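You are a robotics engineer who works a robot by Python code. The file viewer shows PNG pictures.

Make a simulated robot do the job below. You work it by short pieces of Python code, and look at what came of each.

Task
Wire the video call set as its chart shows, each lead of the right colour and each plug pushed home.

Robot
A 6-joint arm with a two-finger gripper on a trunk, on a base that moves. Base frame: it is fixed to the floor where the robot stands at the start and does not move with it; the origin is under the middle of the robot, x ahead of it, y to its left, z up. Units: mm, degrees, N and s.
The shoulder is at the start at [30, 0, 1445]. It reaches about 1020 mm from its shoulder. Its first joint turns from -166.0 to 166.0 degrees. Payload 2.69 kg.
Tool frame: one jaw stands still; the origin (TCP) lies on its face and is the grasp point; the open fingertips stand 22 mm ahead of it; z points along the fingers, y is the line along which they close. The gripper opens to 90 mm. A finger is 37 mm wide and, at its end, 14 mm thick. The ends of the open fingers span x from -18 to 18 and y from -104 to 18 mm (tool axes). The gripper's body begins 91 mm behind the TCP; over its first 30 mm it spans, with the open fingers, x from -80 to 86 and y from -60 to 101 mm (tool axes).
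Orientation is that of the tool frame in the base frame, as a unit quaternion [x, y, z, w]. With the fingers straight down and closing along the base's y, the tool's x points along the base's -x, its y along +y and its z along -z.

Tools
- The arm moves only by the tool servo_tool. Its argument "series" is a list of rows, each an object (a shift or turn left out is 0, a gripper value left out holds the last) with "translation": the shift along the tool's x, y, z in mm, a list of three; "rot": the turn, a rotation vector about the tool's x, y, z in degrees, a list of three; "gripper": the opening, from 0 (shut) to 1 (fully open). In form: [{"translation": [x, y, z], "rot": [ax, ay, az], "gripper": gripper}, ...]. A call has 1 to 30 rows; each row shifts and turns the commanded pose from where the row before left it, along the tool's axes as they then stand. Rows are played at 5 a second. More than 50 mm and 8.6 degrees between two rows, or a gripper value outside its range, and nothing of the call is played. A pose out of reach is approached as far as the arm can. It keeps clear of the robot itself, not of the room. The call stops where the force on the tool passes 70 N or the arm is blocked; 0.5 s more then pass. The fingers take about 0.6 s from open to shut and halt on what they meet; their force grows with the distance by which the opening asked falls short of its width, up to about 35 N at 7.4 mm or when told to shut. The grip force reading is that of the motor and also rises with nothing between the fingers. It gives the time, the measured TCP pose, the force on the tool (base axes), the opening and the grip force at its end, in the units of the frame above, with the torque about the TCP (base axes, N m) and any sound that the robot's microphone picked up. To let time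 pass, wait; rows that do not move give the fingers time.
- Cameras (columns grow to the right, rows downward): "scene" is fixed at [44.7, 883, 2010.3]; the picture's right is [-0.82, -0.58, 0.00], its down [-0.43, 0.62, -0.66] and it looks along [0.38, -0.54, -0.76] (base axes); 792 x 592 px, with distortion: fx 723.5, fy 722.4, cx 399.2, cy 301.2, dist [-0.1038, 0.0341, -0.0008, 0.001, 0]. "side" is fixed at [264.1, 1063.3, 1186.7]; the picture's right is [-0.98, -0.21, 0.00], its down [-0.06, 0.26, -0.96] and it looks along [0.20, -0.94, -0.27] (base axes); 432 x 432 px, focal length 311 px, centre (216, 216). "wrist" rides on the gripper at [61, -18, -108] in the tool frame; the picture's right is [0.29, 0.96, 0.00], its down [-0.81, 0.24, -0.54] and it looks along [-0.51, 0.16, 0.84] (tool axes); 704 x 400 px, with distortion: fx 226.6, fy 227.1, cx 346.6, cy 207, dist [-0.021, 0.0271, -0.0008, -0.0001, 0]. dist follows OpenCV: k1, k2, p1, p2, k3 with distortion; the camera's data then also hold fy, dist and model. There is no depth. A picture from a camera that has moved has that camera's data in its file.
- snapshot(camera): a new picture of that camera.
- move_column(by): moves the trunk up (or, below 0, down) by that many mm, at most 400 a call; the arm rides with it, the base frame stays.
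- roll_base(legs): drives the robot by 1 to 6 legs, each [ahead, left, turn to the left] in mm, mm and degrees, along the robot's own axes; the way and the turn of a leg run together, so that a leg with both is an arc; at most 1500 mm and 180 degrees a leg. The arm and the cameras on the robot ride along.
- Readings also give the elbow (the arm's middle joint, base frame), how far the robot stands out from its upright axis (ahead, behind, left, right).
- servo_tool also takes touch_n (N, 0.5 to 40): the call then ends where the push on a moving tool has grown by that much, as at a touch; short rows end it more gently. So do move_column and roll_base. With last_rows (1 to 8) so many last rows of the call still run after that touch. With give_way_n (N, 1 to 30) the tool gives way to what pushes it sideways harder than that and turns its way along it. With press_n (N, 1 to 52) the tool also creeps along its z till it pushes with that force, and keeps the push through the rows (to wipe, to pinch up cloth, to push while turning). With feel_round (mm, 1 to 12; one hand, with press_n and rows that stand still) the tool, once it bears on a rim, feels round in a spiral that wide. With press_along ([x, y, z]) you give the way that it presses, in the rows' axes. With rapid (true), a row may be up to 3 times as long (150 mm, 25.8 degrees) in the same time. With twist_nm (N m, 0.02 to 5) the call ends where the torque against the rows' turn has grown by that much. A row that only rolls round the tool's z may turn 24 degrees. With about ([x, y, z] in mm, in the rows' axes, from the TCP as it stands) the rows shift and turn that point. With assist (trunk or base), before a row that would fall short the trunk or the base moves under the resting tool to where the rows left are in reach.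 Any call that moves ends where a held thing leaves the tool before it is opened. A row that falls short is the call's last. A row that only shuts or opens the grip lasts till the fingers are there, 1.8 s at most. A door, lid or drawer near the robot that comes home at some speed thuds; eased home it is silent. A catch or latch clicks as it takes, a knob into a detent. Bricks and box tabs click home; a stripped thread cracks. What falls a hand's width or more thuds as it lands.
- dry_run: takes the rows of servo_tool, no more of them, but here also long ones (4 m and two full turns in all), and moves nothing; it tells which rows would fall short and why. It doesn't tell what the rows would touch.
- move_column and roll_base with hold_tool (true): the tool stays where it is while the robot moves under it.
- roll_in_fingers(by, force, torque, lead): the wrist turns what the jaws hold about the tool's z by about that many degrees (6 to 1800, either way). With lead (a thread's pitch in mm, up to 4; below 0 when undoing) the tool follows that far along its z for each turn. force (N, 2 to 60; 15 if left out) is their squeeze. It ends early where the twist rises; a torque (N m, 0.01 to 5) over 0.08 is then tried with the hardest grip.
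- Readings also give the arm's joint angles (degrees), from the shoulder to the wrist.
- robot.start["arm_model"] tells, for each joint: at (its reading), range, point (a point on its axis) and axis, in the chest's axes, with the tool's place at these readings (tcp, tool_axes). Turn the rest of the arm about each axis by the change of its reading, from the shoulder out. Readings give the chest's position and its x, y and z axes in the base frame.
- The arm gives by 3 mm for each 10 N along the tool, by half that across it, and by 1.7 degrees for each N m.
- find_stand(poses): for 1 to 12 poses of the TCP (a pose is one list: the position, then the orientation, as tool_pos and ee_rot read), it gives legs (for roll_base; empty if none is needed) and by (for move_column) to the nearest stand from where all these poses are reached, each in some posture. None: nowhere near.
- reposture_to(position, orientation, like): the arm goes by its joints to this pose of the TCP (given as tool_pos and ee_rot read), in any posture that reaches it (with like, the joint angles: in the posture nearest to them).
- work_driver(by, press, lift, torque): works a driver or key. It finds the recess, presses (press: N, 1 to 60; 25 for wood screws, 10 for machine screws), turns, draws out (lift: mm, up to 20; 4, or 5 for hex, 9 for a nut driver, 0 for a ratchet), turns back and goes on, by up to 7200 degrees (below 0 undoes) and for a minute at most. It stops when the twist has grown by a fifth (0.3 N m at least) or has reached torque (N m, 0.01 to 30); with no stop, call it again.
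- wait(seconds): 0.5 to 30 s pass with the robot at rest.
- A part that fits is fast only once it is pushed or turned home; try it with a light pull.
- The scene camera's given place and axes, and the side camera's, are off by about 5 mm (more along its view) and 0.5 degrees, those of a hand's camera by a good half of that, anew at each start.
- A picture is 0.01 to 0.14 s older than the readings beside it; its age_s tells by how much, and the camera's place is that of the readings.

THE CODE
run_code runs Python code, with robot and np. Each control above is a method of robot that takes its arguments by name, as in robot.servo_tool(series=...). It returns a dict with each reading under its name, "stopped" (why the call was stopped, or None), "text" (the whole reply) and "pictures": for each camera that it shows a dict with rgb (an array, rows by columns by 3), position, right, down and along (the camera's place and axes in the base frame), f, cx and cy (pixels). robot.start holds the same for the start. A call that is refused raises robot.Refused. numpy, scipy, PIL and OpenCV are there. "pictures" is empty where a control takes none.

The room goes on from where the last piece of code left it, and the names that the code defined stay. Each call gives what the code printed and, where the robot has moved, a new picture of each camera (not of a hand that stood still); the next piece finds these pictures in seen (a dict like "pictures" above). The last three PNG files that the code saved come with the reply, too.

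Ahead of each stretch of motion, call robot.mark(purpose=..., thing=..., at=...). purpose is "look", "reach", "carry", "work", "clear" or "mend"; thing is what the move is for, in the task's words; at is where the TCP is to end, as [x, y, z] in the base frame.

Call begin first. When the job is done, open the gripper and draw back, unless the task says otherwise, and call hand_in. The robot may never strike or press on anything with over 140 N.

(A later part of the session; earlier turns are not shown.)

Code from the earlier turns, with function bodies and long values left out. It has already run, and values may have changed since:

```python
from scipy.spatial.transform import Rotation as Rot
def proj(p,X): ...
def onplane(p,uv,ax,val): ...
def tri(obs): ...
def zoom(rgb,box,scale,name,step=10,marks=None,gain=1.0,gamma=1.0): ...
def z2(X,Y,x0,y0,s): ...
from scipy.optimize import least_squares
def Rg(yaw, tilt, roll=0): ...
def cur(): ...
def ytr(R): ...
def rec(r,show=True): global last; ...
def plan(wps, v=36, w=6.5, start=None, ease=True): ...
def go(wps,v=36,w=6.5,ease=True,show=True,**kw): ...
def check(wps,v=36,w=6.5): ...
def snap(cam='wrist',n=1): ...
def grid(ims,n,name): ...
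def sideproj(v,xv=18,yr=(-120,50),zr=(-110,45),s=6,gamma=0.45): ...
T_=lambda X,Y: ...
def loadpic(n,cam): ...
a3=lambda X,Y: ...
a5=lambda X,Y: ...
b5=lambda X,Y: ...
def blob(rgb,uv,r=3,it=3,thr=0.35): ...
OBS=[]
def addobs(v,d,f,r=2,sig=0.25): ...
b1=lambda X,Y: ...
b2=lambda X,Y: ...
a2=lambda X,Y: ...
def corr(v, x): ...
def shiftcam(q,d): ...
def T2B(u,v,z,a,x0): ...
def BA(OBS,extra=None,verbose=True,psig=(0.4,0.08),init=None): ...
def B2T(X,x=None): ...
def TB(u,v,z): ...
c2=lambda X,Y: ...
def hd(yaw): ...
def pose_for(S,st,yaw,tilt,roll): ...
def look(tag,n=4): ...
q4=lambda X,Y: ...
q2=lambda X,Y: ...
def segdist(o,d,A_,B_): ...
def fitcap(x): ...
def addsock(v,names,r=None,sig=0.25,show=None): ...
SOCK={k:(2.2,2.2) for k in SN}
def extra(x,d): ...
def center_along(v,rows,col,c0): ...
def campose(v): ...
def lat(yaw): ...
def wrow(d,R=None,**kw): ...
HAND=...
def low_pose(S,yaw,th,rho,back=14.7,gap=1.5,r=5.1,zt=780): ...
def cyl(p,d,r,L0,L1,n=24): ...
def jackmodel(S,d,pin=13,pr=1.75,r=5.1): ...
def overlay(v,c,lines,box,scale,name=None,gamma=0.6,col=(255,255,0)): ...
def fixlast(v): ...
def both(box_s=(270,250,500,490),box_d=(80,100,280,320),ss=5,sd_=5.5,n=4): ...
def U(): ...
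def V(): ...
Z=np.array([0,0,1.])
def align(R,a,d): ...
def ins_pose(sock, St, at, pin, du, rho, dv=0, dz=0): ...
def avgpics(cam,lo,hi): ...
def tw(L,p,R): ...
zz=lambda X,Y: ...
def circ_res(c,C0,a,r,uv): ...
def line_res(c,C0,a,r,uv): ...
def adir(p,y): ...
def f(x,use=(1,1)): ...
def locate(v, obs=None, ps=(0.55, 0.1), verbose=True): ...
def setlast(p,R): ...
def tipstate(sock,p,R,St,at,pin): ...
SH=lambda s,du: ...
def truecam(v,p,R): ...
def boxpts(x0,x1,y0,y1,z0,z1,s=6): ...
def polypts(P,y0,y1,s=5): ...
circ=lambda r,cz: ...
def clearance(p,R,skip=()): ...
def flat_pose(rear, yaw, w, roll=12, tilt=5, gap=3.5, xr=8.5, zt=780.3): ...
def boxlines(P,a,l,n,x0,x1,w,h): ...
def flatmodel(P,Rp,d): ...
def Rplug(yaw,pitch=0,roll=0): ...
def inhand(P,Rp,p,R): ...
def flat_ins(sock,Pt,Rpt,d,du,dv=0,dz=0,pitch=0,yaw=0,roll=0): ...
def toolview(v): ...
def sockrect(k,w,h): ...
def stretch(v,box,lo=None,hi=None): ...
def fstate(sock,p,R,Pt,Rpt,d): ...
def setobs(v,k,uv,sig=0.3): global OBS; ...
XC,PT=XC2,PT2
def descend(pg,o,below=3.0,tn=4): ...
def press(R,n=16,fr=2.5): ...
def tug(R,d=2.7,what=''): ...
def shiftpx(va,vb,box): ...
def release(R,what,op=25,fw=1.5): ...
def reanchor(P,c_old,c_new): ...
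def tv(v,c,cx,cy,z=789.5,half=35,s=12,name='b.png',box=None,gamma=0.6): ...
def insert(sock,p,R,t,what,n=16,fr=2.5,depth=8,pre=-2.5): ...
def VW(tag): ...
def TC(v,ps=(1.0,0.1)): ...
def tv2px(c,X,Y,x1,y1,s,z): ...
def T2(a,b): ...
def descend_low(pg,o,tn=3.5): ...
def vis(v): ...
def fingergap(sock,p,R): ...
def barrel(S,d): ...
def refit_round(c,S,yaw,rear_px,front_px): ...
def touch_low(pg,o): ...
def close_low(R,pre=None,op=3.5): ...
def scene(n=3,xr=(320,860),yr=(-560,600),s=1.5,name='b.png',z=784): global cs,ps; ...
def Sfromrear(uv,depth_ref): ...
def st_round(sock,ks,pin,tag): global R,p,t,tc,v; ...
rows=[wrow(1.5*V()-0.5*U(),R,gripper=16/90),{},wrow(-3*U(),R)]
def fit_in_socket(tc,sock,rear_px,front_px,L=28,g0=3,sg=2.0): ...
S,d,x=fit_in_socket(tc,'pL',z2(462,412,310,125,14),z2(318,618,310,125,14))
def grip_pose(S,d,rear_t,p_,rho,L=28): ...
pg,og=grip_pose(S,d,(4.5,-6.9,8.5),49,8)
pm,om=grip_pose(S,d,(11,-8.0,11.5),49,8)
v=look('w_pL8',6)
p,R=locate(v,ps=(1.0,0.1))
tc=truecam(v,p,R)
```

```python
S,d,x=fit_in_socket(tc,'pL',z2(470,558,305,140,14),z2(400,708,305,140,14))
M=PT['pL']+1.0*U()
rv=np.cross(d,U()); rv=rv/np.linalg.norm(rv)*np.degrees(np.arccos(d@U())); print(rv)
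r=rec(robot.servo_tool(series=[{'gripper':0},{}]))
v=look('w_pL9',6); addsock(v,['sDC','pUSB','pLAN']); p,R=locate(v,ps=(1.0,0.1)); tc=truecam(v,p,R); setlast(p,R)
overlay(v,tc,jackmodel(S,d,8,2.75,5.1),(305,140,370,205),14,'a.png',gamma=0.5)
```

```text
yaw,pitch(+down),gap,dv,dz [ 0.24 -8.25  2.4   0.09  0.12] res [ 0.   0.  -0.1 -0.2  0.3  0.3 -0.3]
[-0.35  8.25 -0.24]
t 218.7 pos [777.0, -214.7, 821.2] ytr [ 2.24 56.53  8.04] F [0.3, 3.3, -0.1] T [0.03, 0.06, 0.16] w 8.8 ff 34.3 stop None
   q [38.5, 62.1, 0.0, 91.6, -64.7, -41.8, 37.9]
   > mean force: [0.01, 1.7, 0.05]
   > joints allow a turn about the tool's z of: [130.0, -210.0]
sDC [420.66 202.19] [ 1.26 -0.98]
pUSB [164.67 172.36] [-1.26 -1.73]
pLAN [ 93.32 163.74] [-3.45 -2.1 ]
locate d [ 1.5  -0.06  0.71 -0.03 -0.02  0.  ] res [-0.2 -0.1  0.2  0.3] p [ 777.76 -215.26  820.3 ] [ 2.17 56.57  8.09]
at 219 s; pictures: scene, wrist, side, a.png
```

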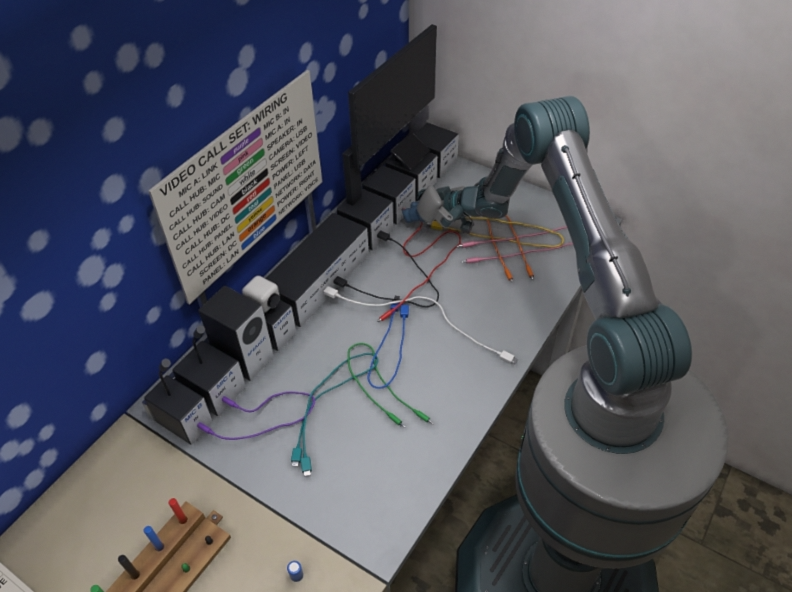

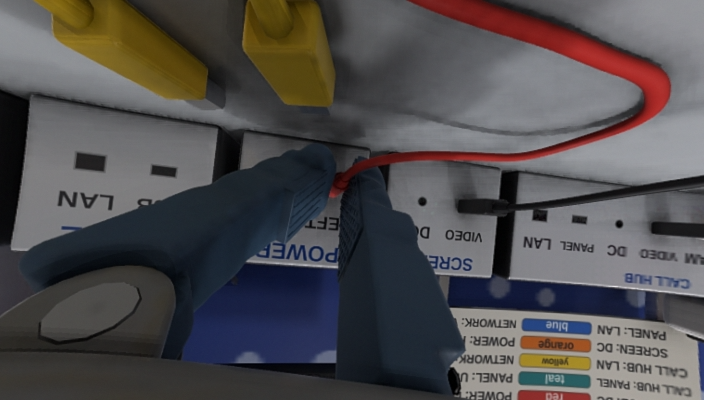

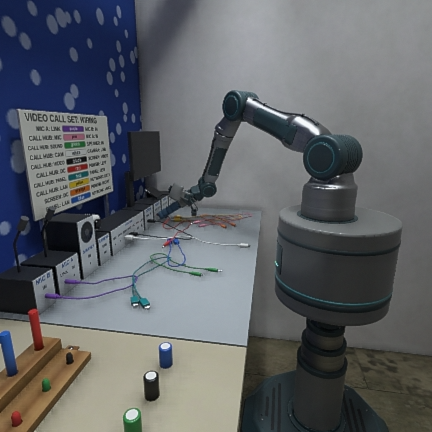

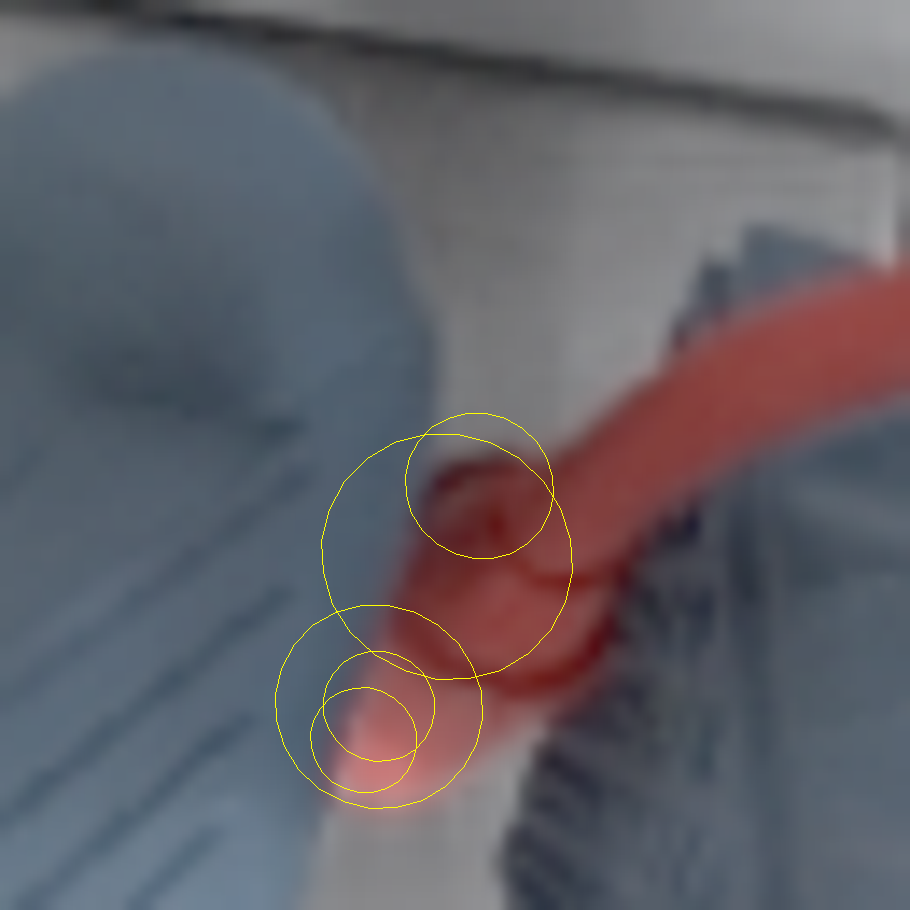

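```python
S,d,x=fit_in_socket(tc,'pL',z2(507,578,305,140,14),z2(386,709,305,140,14))
at=R.T@d; St=R.T@(S-p); print(at,St,St-28*at)
rv=np.cross(d,U()); rv=rv/np.linalg.norm(rv)*np.degrees(np.arccos(d@U())); print(rv)
M=PT['pL']+1.5*U()
Rn=Rot.from_rotvec(np.radians(rv)).as_matrix()@R; pn=M+Rot.from_rotvec(np.radians(rv)).as_matrix()@(p-M)+1.5*U()
print(pn,ytr(Rn),clearance(pn,Rn),fingergap('pL',pn,Rn))
robot.mark(purpose='work',thing='push red plug home in POWER: LEFT',at=(pn+2*U()).tolist())
r=go([(pn,ytr(Rn))],v=3,w=2.5,ease=False)
st_round('pL',['sDC','pUSB','pLAN'],8,'w_pL10')
overlay(v,tc,jackmodel(p+R@St,R@at,8,2.75,5.1)+sockrect('pL',5.5,5.5),(305,140,370,205),14,'a.png',gamma=0.5)
```

```text
yaw,pitch(+down),gap,dv,dz [-4.29 -7.09  2.69  0.15  0.16] res [ 0.   0.  -0.2 -0.3  0.4  0.5 -0.2]
[-0.66 -0.05  0.75] [-13.93  -7.09  30.1 ] [ 4.42 -5.65  9.  ]
[-0.3   7.09  4.27]
[ 779.96 -217.9   824.84] [ 5.43 49.4   8.26] [(np.float64(40.5), 'finger', 'boxes'), (np.float64(41.1), 'finger', 'table'), (np.float64(50.4), 'cam', 'table')] 6.274792925194798
t 219.8 pos [779.3, -218.3, 824.7] ytr [ 5.34 49.34  8.04] F [-4.2, 3.2, 0.2] T [0.02, 0.01, 0.13] w 8.5 ff 35.1 stop None
   q [38.4, 61.0, 0.0, 87.2, -83.0, -36.6, 53.6]
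   > joints allow a turn about the tool's z of: [120.0, -220.0]
   rows 4 err [-0.66 -0.4  -0.14] [-0.09 -0.06 -0.22]
sDC [418.55 201.73] [0.21 0.13]
pUSB [159.16 166.89] [-3.17  0.82]
pLAN [ 77.16 155.43] [-5.99  0.84]
locate d [ 1.37  0.71 -0.66  0.13  0.02 -0.01] res [-0.3  0.6  0.4 -0.8] p [ 778.35 -218.2   824.7 ] [ 5.48 49.36  8.12]
tip [ 5.21 -0.18  0.18] [ 0.05 -0.03] fingergap 7.895115747956928
at 220 s; pictures: scene, wrist, side, a.png
```

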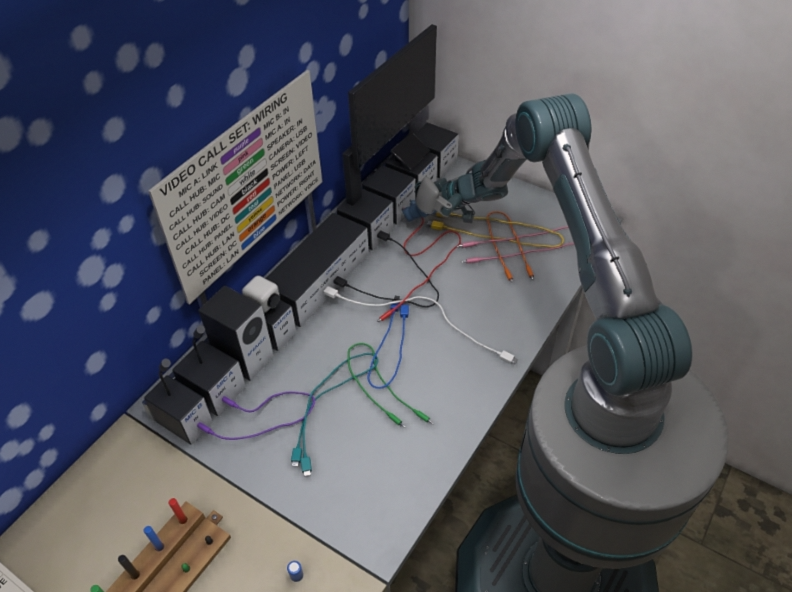

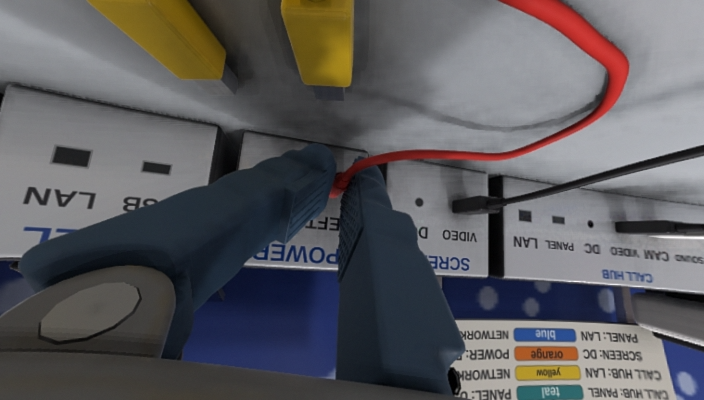

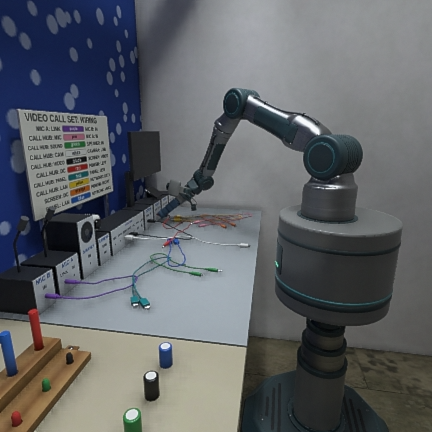

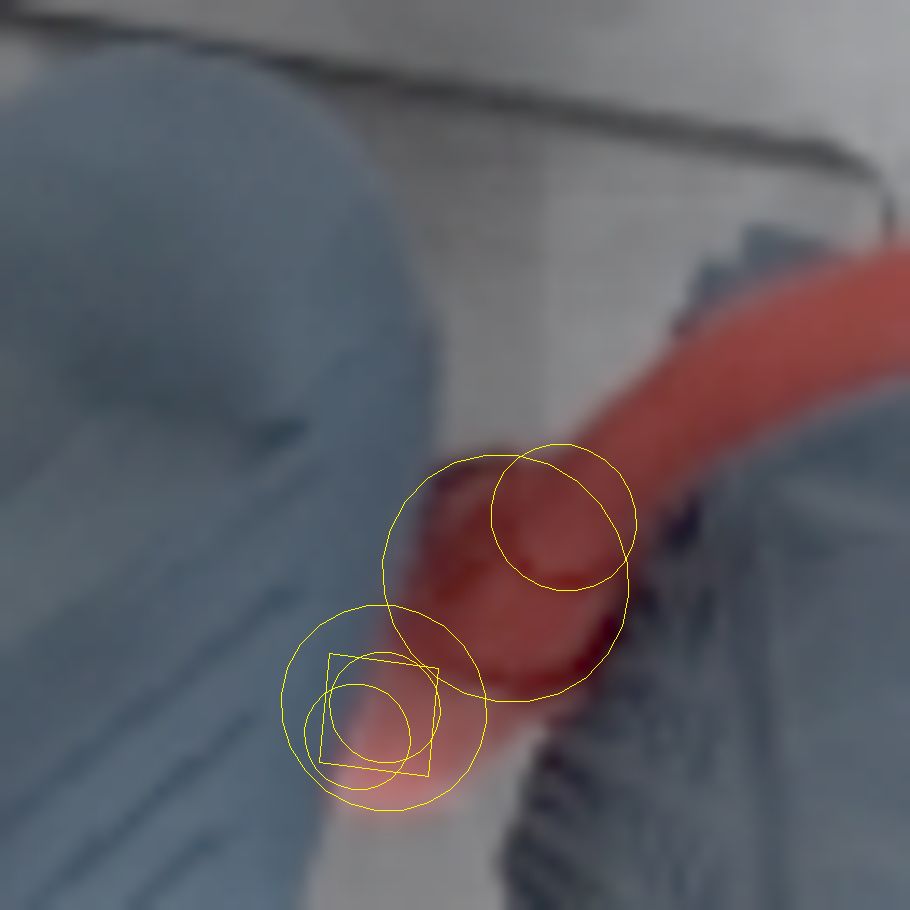

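```python
rows=[wrow(1.9*U()+0.15*V()+0.2*Z,R)]*4+[{},{},{}]
r=rec(robot.servo_tool(series=rows))
st_round('pL',['sDC','pUSB','pLAN'],8,'w_pL11')
overlay(v,tc,jackmodel(p+R@St,R@at,8,2.75,5.1)+sockrect('pL',5.5,5.5),(305,140,370,205),14,'a.png',gamma=0.5)
```

```text
t 221.3 pos [782.9, -217.1, 824.6] ytr [ 5.23 49.23  8.09] F [-12.1, 2.9, -0.5] T [0.05, 0.11, 0.07] w 8.5 ff 35.1 stop None
   q [38.0, 61.4, 0.0, 86.3, -83.1, -36.2, 54.4]
   > mean force: [-11.79, 2.25, -0.66]
   > joints allow a turn about the tool's z of: [110.0, -220.0]
   > heard: snap
sDC [421.19 201.06] [1.04 0.04]
pUSB [154.   165.72] [-2.65 -0.04]
pLAN [ 68.26 153.85] [-6.23 -0.4 ]
locate d [ 1.73  0.32 -0.42  0.05  0.   -0.  ] res [-0.3  0.2  0.3 -0.3] p [ 783.04 -217.73  824.65] [ 5.2  49.26  8.16]
tip [ 9.88 -0.09  0.06] [-0.21 -0.13] fingergap 3.192627183488876
at 221 s; pictures: scene, wrist, side, a.png
```

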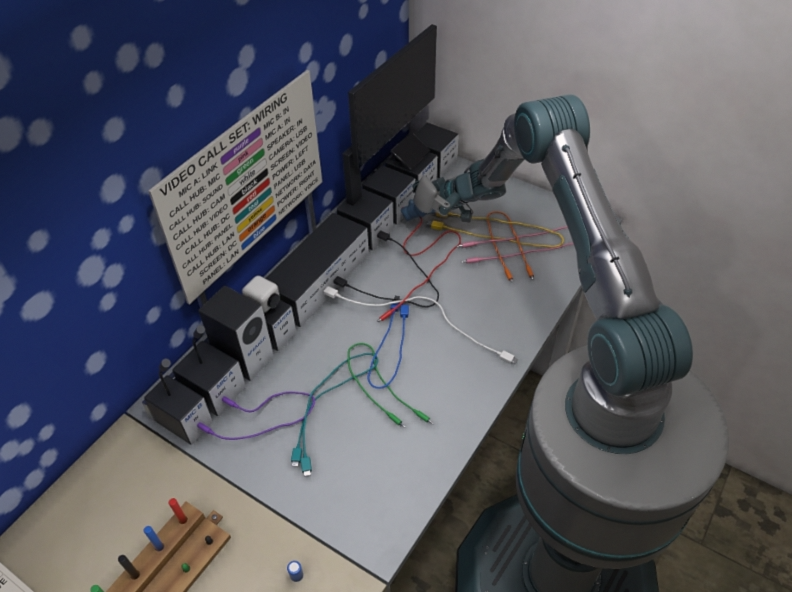

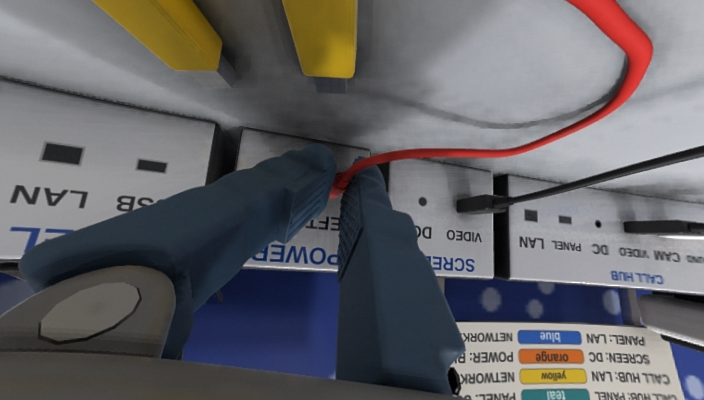

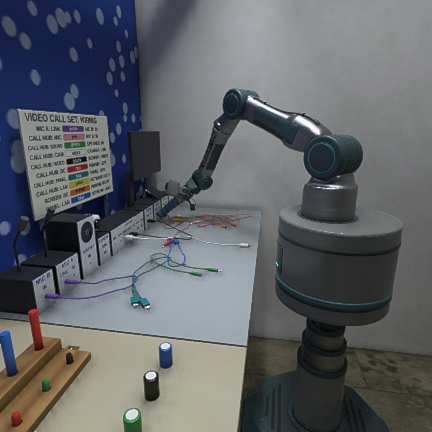

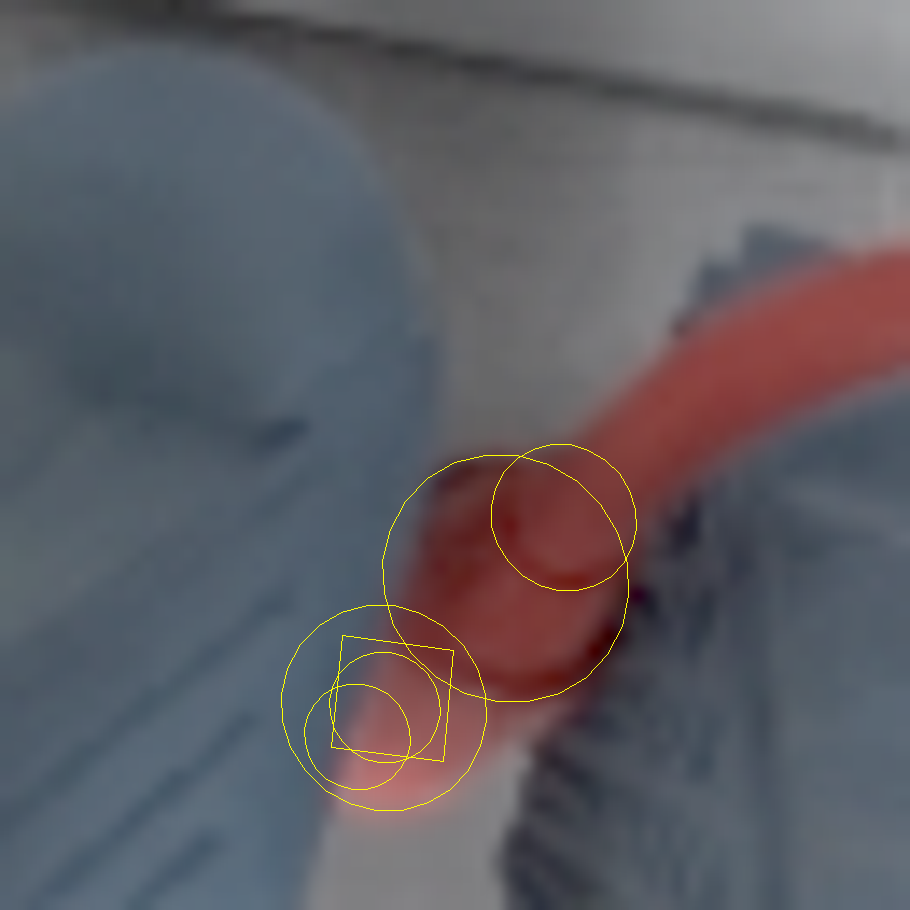

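```python
p_home=p.copy()
r=tug(R,6.2,'red plug in POWER: LEFT')
v=look('w_pL12'); addsock(v,['sDC','pUSB']); p,R=locate(v,ps=(1.0,0.1)); setlast(p,R); print((p-p_home)@U(), shiftpx(VW('w_pL11'),v,(405,185,440,215)))
```

```text
t 222.4 pos [782.8, -217.1, 824.5] ytr [ 5.31 49.59  7.92] F [4.4, 1.2, -3.3] T [0.01, 0.03, 0.04] w 9.0 ff 35.0 stop None
   q [38.2, 61.1, 0.0, 87.0, -82.1, -36.5, 53.1]
   > mean force: [4.28, 1.63, -2.45]
   > joints allow a turn about the tool's z of: [120.0, -220.0]
sDC [422.02 203.23] [ 0.22 -1.94]
pUSB [155.28 168.21] [-3.74 -2.97]
locate d [ 0.24  0.05  1.28  0.02 -0.03 -0.  ] res [-0.   0.2] p [ 781.47 -218.77  824.78] [ 5.22 49.58  8.04]
-1.6044823865517222 [0.05 0.18]
at 222 s; pictures: scene, wrist, side
```

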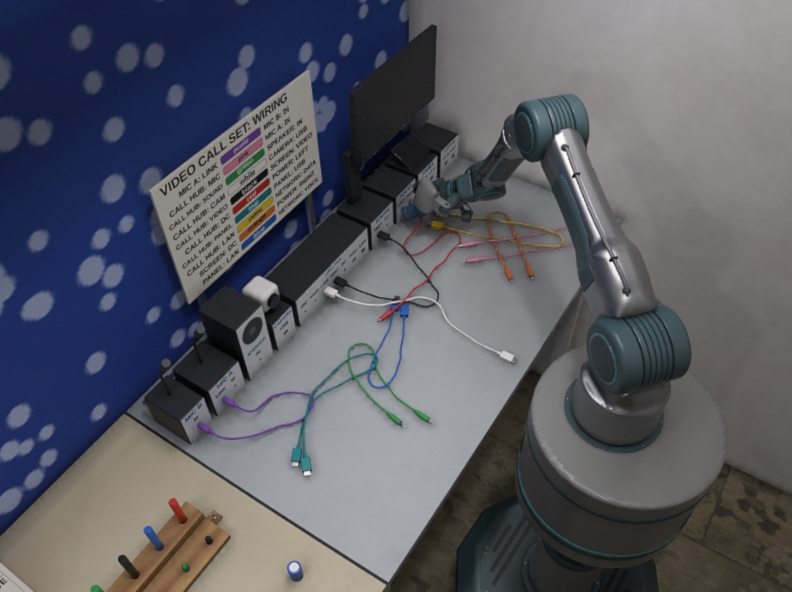

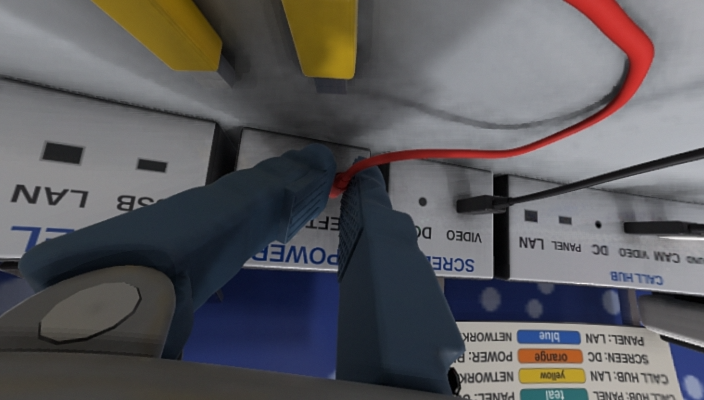

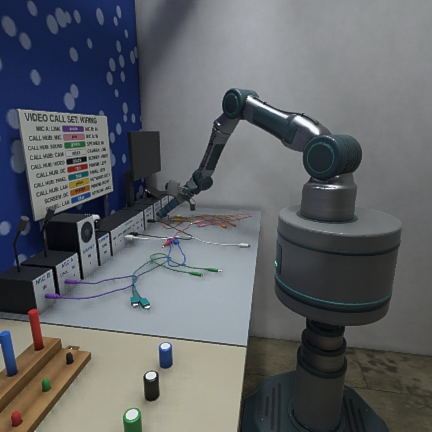

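```python
def fixsock(v,ks,show=True):
    # two passes: the sockets are found round their places in the camera as located so far
    OBS[:]=[o for o in OBS if o[0] is not v]; c=corr(v,XC)
    for it in range(3):
        OBS[:]=[o for o in OBS if o[0] is not v]; out=[]
        for k in ks:
            uv=proj(c,PT[k]); hw,hh=SOCK[k]
            cs_=proj(c,np.array([PT[k]+np.array([0,a*hw,b*hh]) for a in(-1,1) for b in(-1,1)])); rr_=np.ceil(np.abs(cs_-uv).max(0)+(3.5 if it==0 else 2.5)).astype(int)
            b=blob(v['rgb'],uv,rr_,thr=0.3); out.append((k,(b-uv).round(1).tolist()))
            if np.linalg.norm(b-uv)<(7 if it==0 else 3): OBS.append((v,k,b,0.25))
        p,R=locate(v,ps=(1.0,0.1),verbose=(it==2 and show)); c=truecam(v,p,R)
    if show: print(out)
    return p,R,c
p,R,tc=fixsock(v,['sDC','pUSB','pLAN']); setlast(p,R); print((p-fixsock(VW('w_pL11'),['sDC','pUSB','pLAN'],False)[0])@U())
rr,ps=snap('scene',12); ps['tag']='scene'; cs=corr(ps,XC)
rr,pp=snap('side',12); pp['tag']='side'; cd=corr(pp,XC)
zoom(ps['rgb'],(365,285,420,335),16,'a.png',gamma=0.8); zoom(pp['rgb'],(150,228,190,258),24,'b.png',gamma=0.8)
```

```text
locate d [ 2.    0.87  0.92  0.03 -0.03  0.09] res [ 0.1  0.2 -1.2 -0.1  1.3  0.2] p [ 783.18 -217.75  824.43] [ 5.32 49.58  8.05]
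[('sDC', [-0.0, -0.0]), ('pUSB', [0.4, 0.0]), ('pLAN', [-0.6, -0.1])]
-0.07729375250805538
at 222 s; pictures: a.png, b.png
```

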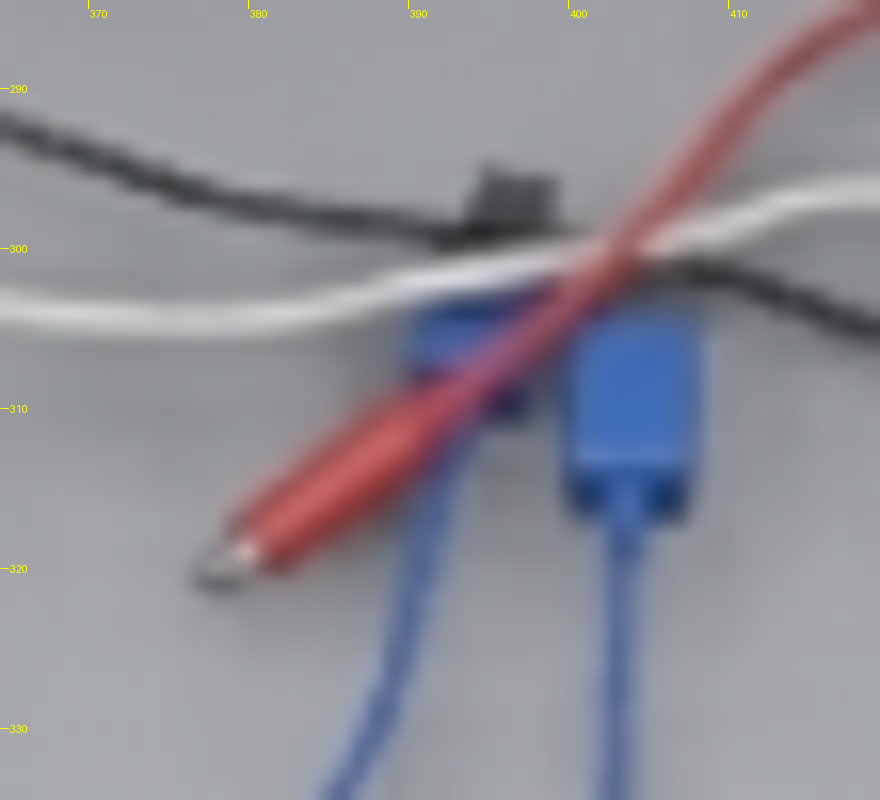

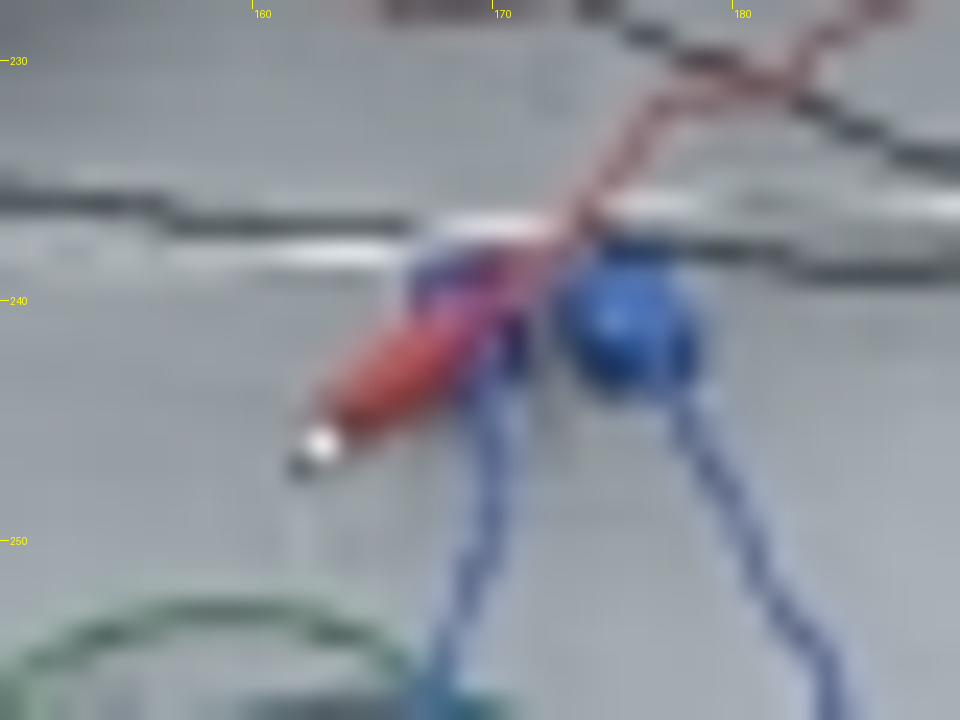

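```python
F_,e=tri([(cs,np.array(z2(255,545,365,285,16))),(cd,np.array(z2(338,428,150,228,24)))]); print('front',F_,e)
B_,e=tri([(cs,np.array(z2(420,418,365,285,16))),(cd,np.array(z2(438,348,150,228,24)))]); print('rear',B_,e)
T_,e=tri([(cs,np.array(z2(210,580,365,285,16))),(cd,np.array(z2(300,465,150,228,24)))]); print('tip',T_,e)
d_=F_-B_; print(np.linalg.norm(d_),np.degrees(np.arctan2(d_[1],d_[0])),np.degrees(np.arcsin(d_[2]/np.linalg.norm(d_))))
for z in (785.5,787,789): print(z,onplane(cs,np.array(z2(255,545,365,285,16)),2,z))
for z in (788,792,796): print(z,onplane(cs,np.array(z2(420,418,365,285,16)),2,z))
for uv in ((470,385),(455,450),(405,600),(370,720)): print('blue2',onplane(cs,np.array(z2(*uv,365,285,16)),2,786))
for uv in ((625,495),(635,360)): print('blue1',onplane(cs,np.array(z2(*uv,365,285,16)),2,787))
for uv in ((200,322),(350,300),(480,270),(620,245)): print('white',onplane(cs,np.array(z2(*uv,365,285,16)),2,795))
```

```text
front [663.12  76.41 785.54] [array([0.2, 0.1]), array([-0.1, -0. ])]
rear [657.73  46.13 787.47] [array([-0.2, -0.1]), array([0.1, 0. ])]
tip [666.74  82.43 781.57] [array([0.1, 0.1]), array([-0.1, -0. ])]
30.81697595454595 79.91571166986222 -3.596405182447439
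785.5 [663.64  76.41 785.5 ]
787 [662.88  77.39 787.  ]
789 [661.86  78.7  789.  ]
788 [657.03  46.47 788.  ]
792 [655.02  49.2  792.  ]
796 [653.02  51.92 796.  ]
blue2 [655.82  36.23 786.  ]
blue2 [650.68  47.08 786.  ]
blue2 [640.75  72.93 786.  ]
blue2 [632.39  92.82 786.  ]
blue1 [626.23  41.01 787.  ]
blue1 [639.09  20.07 787.  ]
white [688.75  54.43 795.  ]
white [674.    39.26 795.  ]
white [662.35  24.43 795.  ]
white [648.97   9.51 795.  ]
at 222 s; pictures: none, as the robot has not moved
```

```python
S=np.array([663.0,77,786.3]); yaw=78; th=52
pg,Rl=low_pose(S,yaw,th,12,back=15.5,gap=2.4,zt=780.3); o=(yaw,th,12); print(pg,clearance(pg,Rl))
wps=[(p+[-4,2,22],(6,50,8)),([735,-160,885],(20,51,9)),([680,0,875],(62,52,11)),(pg+[0,0,20],o)]
check(wps); rows,Q=plan(wps); print([clearance(x[:3],Rg(*x[3:]))[0] for x in Q[::2]])
```

```text
[655.75  56.61 807.81] [(np.float64(18.3), 'finger', 'table'), (np.float64(25.7), 'cam', 'table'), (np.float64(51.6), 'body', 'table')]
0 [ 780.61 -216.58  841.38    5.72   49.9     8.  ] [ 37.89  59.34   0.    88.51 -82.6  -36.69  53.67] 0.0
1 [ 764.86 -201.44  866.7     9.7    50.45    8.24] [ 38.56  55.6    0.    92.3  -86.19 -39.6   53.7 ] 0.0
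2 [ 745.88 -177.3   881.08   15.67   50.81    8.7 ] [ 39.    52.98   0.    95.68 -90.73 -43.44  52.93] 0.0
3 [ 731.4  -152.73  884.98   21.86   51.07    9.11] [ 38.97  51.97   0.    97.5  -94.97 -46.92  51.83] 0.0
4 [ 721.01 -128.57  884.66   28.06   51.3     9.43] [ 38.47  51.8    0.    98.25 -99.02 -50.01  50.81] 0.0
5 [ 712.49 -104.54  883.92   34.26   51.51    9.73] [  37.62   51.86    0.     98.49 -102.97  -52.84   49.97] 0.0
6 [705.16 -80.68 882.74  40.47  51.69  10.  ] [  36.48   52.11    0.     98.34 -106.8   -55.47   49.25] 0.0
7 [698.38 -57.05 881.12  46.67  51.84  10.26] [  35.08   52.49    0.     97.93 -110.5   -57.95   48.59] 0.0
8 [691.52 -33.7  879.02  52.88  51.94  10.54] [  33.48   52.97    0.     97.36 -114.08  -60.28   47.92] 0.0
9 [683.97 -10.68 876.41  59.09  51.99  10.84] [  31.7    53.5     0.     96.76 -117.54  -62.46   47.19] 0.0
10 [675.24  11.91 870.78  65.29  52.    11.19] [  29.79   54.32    0.     96.14 -120.82  -64.38   46.18] 0.0
11 [665.9   33.93 852.57  71.49  52.    11.57] [  27.73   56.61    0.     94.96 -123.7   -65.65   44.34] 0.0
12 [658.67  50.16 834.85  76.14  52.    11.88] [  26.08   58.83    0.     93.77 -125.76  -66.35   42.84] 0.0
13 [655.75  56.61 827.81  78.    52.    12.  ] [  25.39   59.72    0.     93.27 -126.59  -66.6    42.28] 0.0
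[(np.float64(39.8), 'finger', 'boxes'), (np.float64(70.7), 'finger', 'boxes'), (np.float64(79.1), 'finger', 'boxes'), (np.float64(77.8), 'finger', 'boxes'), (np.float64(75.0), 'finger', 'boxes'), (np.float64(75.4), 'finger', 'boxes'), (np.float64(45.5), 'finger', 'table')]
at 222 s; pictures: none, as the robot has not moved
```

```python
release(R,'red plug in POWER: LEFT',op=16,fw=1.8)
robot.mark(purpose='reach',thing='red lead, second plug',at=pg.tolist())
r=go(wps,v=36)
v=look('w_red2a',6); print(vis(v)); tc=corr(v,XC)
d=np.array([np.cos(np.radians(78))*np.cos(np.radians(7)),np.sin(np.radians(78))*np.cos(np.radians(7)),-np.sin(np.radians(7))])
uv=proj(tc,S).astype(int); box=(uv[0]-45,uv[1]-50,uv[0]+55,uv[1]+40); print(box)
overlay(v,tc,barrel(S,d),box,11,'a.png',gamma=0.6)
```

```text
t 223.3 pos [783.3, -218.0, 825.7] ytr [ 5.39 49.45  8.13] F [-0.6, 1.6, -0.7] T [0.01, -0.02, 0.03] w 15.5 ff 0.1 stop None
   q [38.2, 61.1, 0.0, 86.8, -82.8, -36.5, 53.9]
   > joints allow a turn about the tool's z of: [110.0, -220.0]
t 226.6 pos [657.1, 57.0, 826.9] ytr [77.97 51.89 12.03] F [-0.8, -0.2, 0.1] T [0.0, 0.0, 0.0] w 15.5 ff 0.1 stop None
   q [25.7, 59.8, 0.0, 92.7, -126.9, -66.8, 42.5]
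   > joints allow a turn about the tool's z of: [130.0, -210.0]
   rows 14 err [ 1.35  0.39 -0.91] [-0.03 -0.11  0.03]
{'micB': [304, 214], 'link': [296, 213], 'micA': [290, 212], 'spk': [276, 209], 'cam': [252, 204], 'hMIC': [221, 198], 'hSND': [196, 193], 'hCAM': [159, 186], 'hVID': [98, 174]}
(np.int64(295), np.int64(90), np.int64(395), np.int64(180))
at 227 s; pictures: scene, wrist, side, a.png
```

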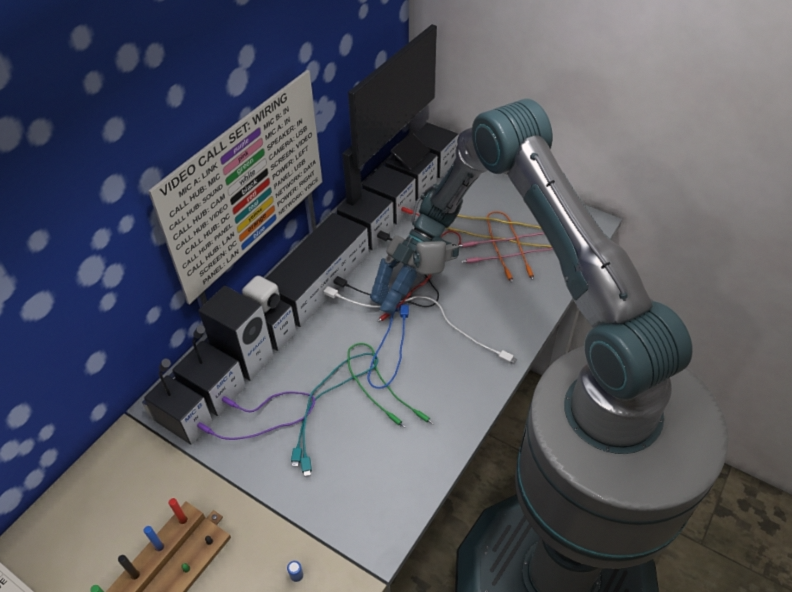

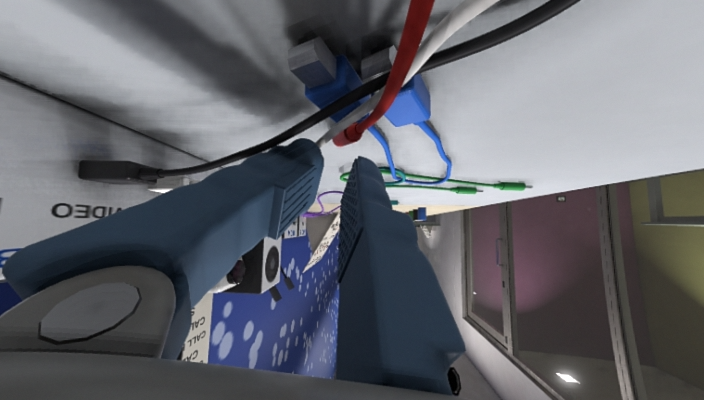

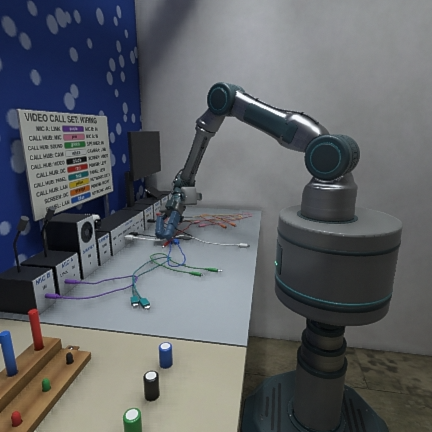

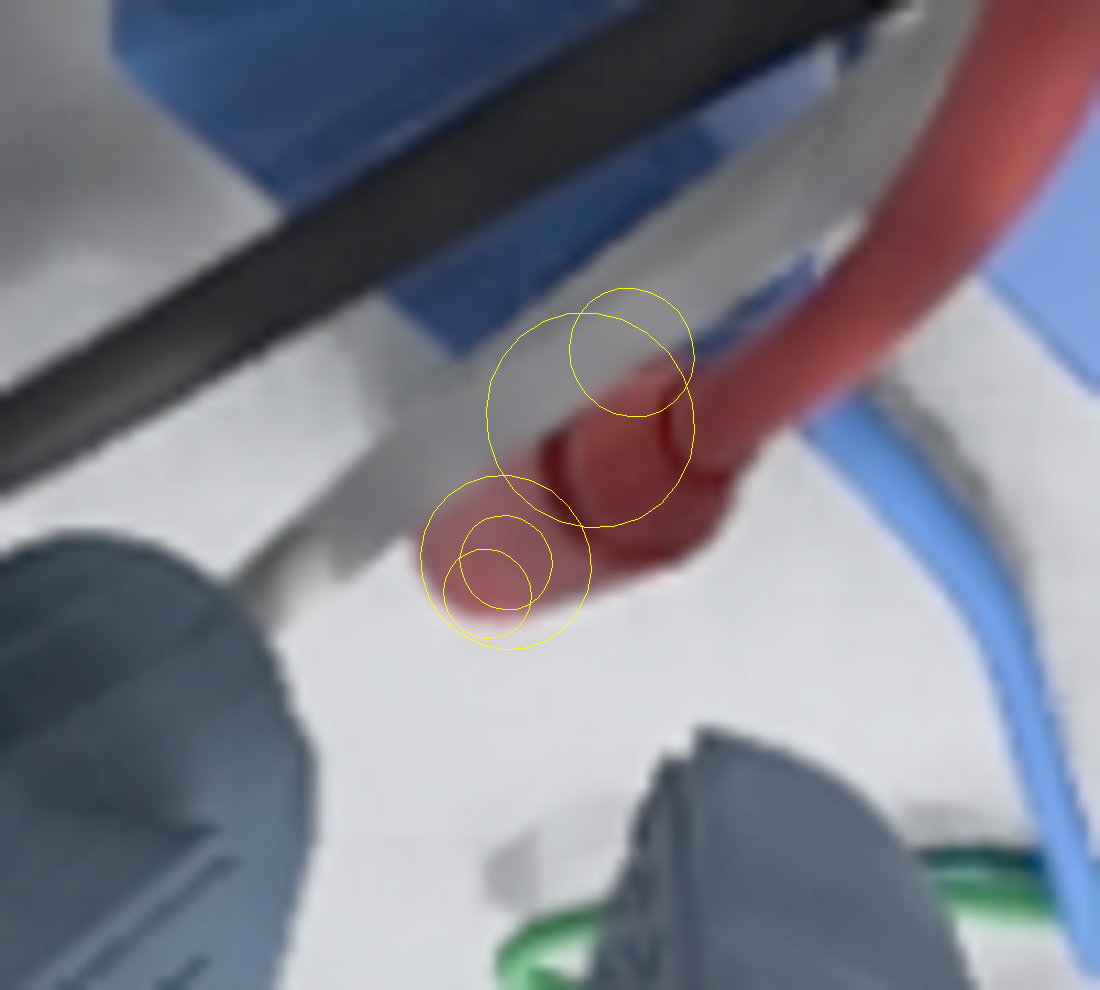

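```python
def fit_round2(tc,rear_w,front_w,rear_s,front_s,S0,yaw0,pit0=0,L=28,pin=8,pr=2.75,sz=1.0):
    def mod(x): return x[:3],Rplug(x[3],x[4])[:,0]
    def f(x):
        S,d=mod(x); c2=dict(tc,position=tc['position']+x[5:8]); zc=min(S[2]-5.1*np.cos(np.radians(x[4])),(S+pin*d)[2]-pr,(S-L*d)[2]-5.1)
        res=[(proj(c2,S-L*d)-rear_w)/0.4,(proj(c2,S)-front_w)/0.4,[(zc-780.3)/0.3],x[5:8]/sz]
        if rear_s is not None: res+=[(proj(cs,S-L*d)-rear_s)/1.0]
        if front_s is not None: res+=[(proj(cs,S)-front_s)/0.7]
        return np.concatenate(res)
    s=least_squares(f,np.r_[S0,yaw0,pit0,0,0,0]); x=s.x; print('S',x[:3].round(2),'yaw,pitch',x[3:5].round(1),'cam shift',x[5:].round(2),'res',s.fun.round(1))
    S,d=mod(x); return S-x[5:8],d,x
S,d,x=fit_round2(tc,z2(637,467,295,90,11),z2(495,540,295,90,11),z2(420,418,365,285,16),z2(255,545,365,285,16),S,78,10)
print('S in the hand camera frame',S,'rear',S-28*d)
overlay(v,tc,barrel(S,d),box,11,'a.png',gamma=0.6)
for uv in ((835,415),(900,490),(990,610),(1040,800)):
    print('blue2',[onplane(tc,np.array(z2(*uv,295,90,11)),2,z).round(1) for z in (783,785)])
```

```text
S [663.66  75.9  785.27] yaw,pitch [71.5 13.5] cam shift [ 0.04 -0.03 -0.07] res [-0.   0.  -0.  -0.   0.   0.  -0.  -0.1 -0.2  0.3  0.2 -0.1]
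S in the hand camera frame [663.62  75.93 785.34] rear [654.99  50.11 791.87]
blue2 [array([644.6,  63.9, 783. ]), array([644.9,  59.4, 785. ])]
blue2 [array([640.2,  73.7, 783. ]), array([640.6,  68.9, 785. ])]
blue2 [array([632.5,  92.8, 783. ]), array([633.2,  87.4, 785. ])]
blue2 [array([622.5, 136.4, 783. ]), array([623.6, 129.5, 785. ])]
at 227 s; pictures: a.png
```

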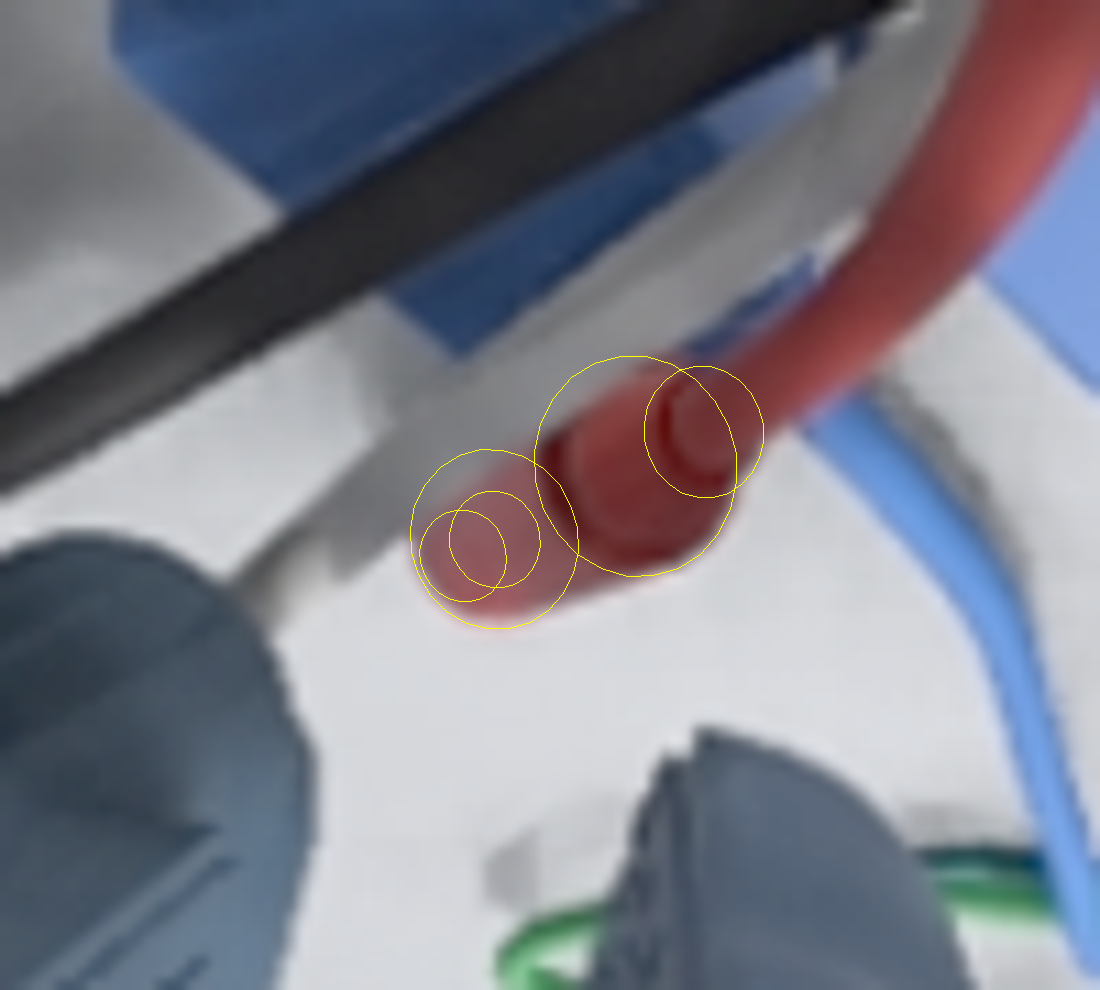

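```python
def rear_t(w,al,p_,y=-7.3):
    s_,c_=np.sin(np.radians(p_)),np.cos(np.radians(p_)); return np.array([w*s_-al*c_,y,w*c_+al*s_])
def wal(rt,at_):
    p_=np.arctan2(at_[2],-at_[0]); return round(rt[0]*np.sin(p_)+rt[2]*np.cos(p_),2), round(-rt[0]*np.cos(p_)+rt[2]*np.sin(p_),2), round(np.degrees(p_),1)
pg,o=grip_pose(S,d,rear_t(16,-0.5,57,-7.2),57,12); print(pg,o,clearance(pg,Rg(*o)),(pg+Rg(*o)@np.array(HAND['F+'])))
p0=campose(v)[0]; setlast(p0,cur()[1])
robot.mark(purpose='reach',thing='red lead, second plug',at=pg.tolist())
rows,Q=plan([(pg+[0,0,12],o),(pg+[0,0,4],o)],v=5,w=3,ease=False)
r=rec(robot.servo_tool(series=rows))
v=look('w_red2b',6); tc=corr(v,XC); p,R=locate(v,obs=[]) if False else (None,None)
overlay(v,tc,barrel(S,d),(305,125,385,195),13,'a.png',gamma=0.6)
```

```text
[652.79  55.56 808.4 ] [68.77 43.26 11.35] [(np.float64(24.8), 'finger', 'table'), (np.float64(44.9), 'cam', 'table'), (np.float64(65.5), 'body', 'table')] [648.11  59.1  780.27]
t 228.4 pos [653.6, 56.4, 814.4] ytr [68.44 43.08 11.25] F [1.8, 0.4, 1.8] T [-0.04, -0.11, 0.01] w 15.5 ff 0.5 stop None
   q [24.6, 55.8, 0.0, 100.0, -123.9, -54.5, 45.1]
   > joints allow a turn about the tool's z of: [120.0, -210.0]
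at 229 s; pictures: scene, wrist, side, a.png
```

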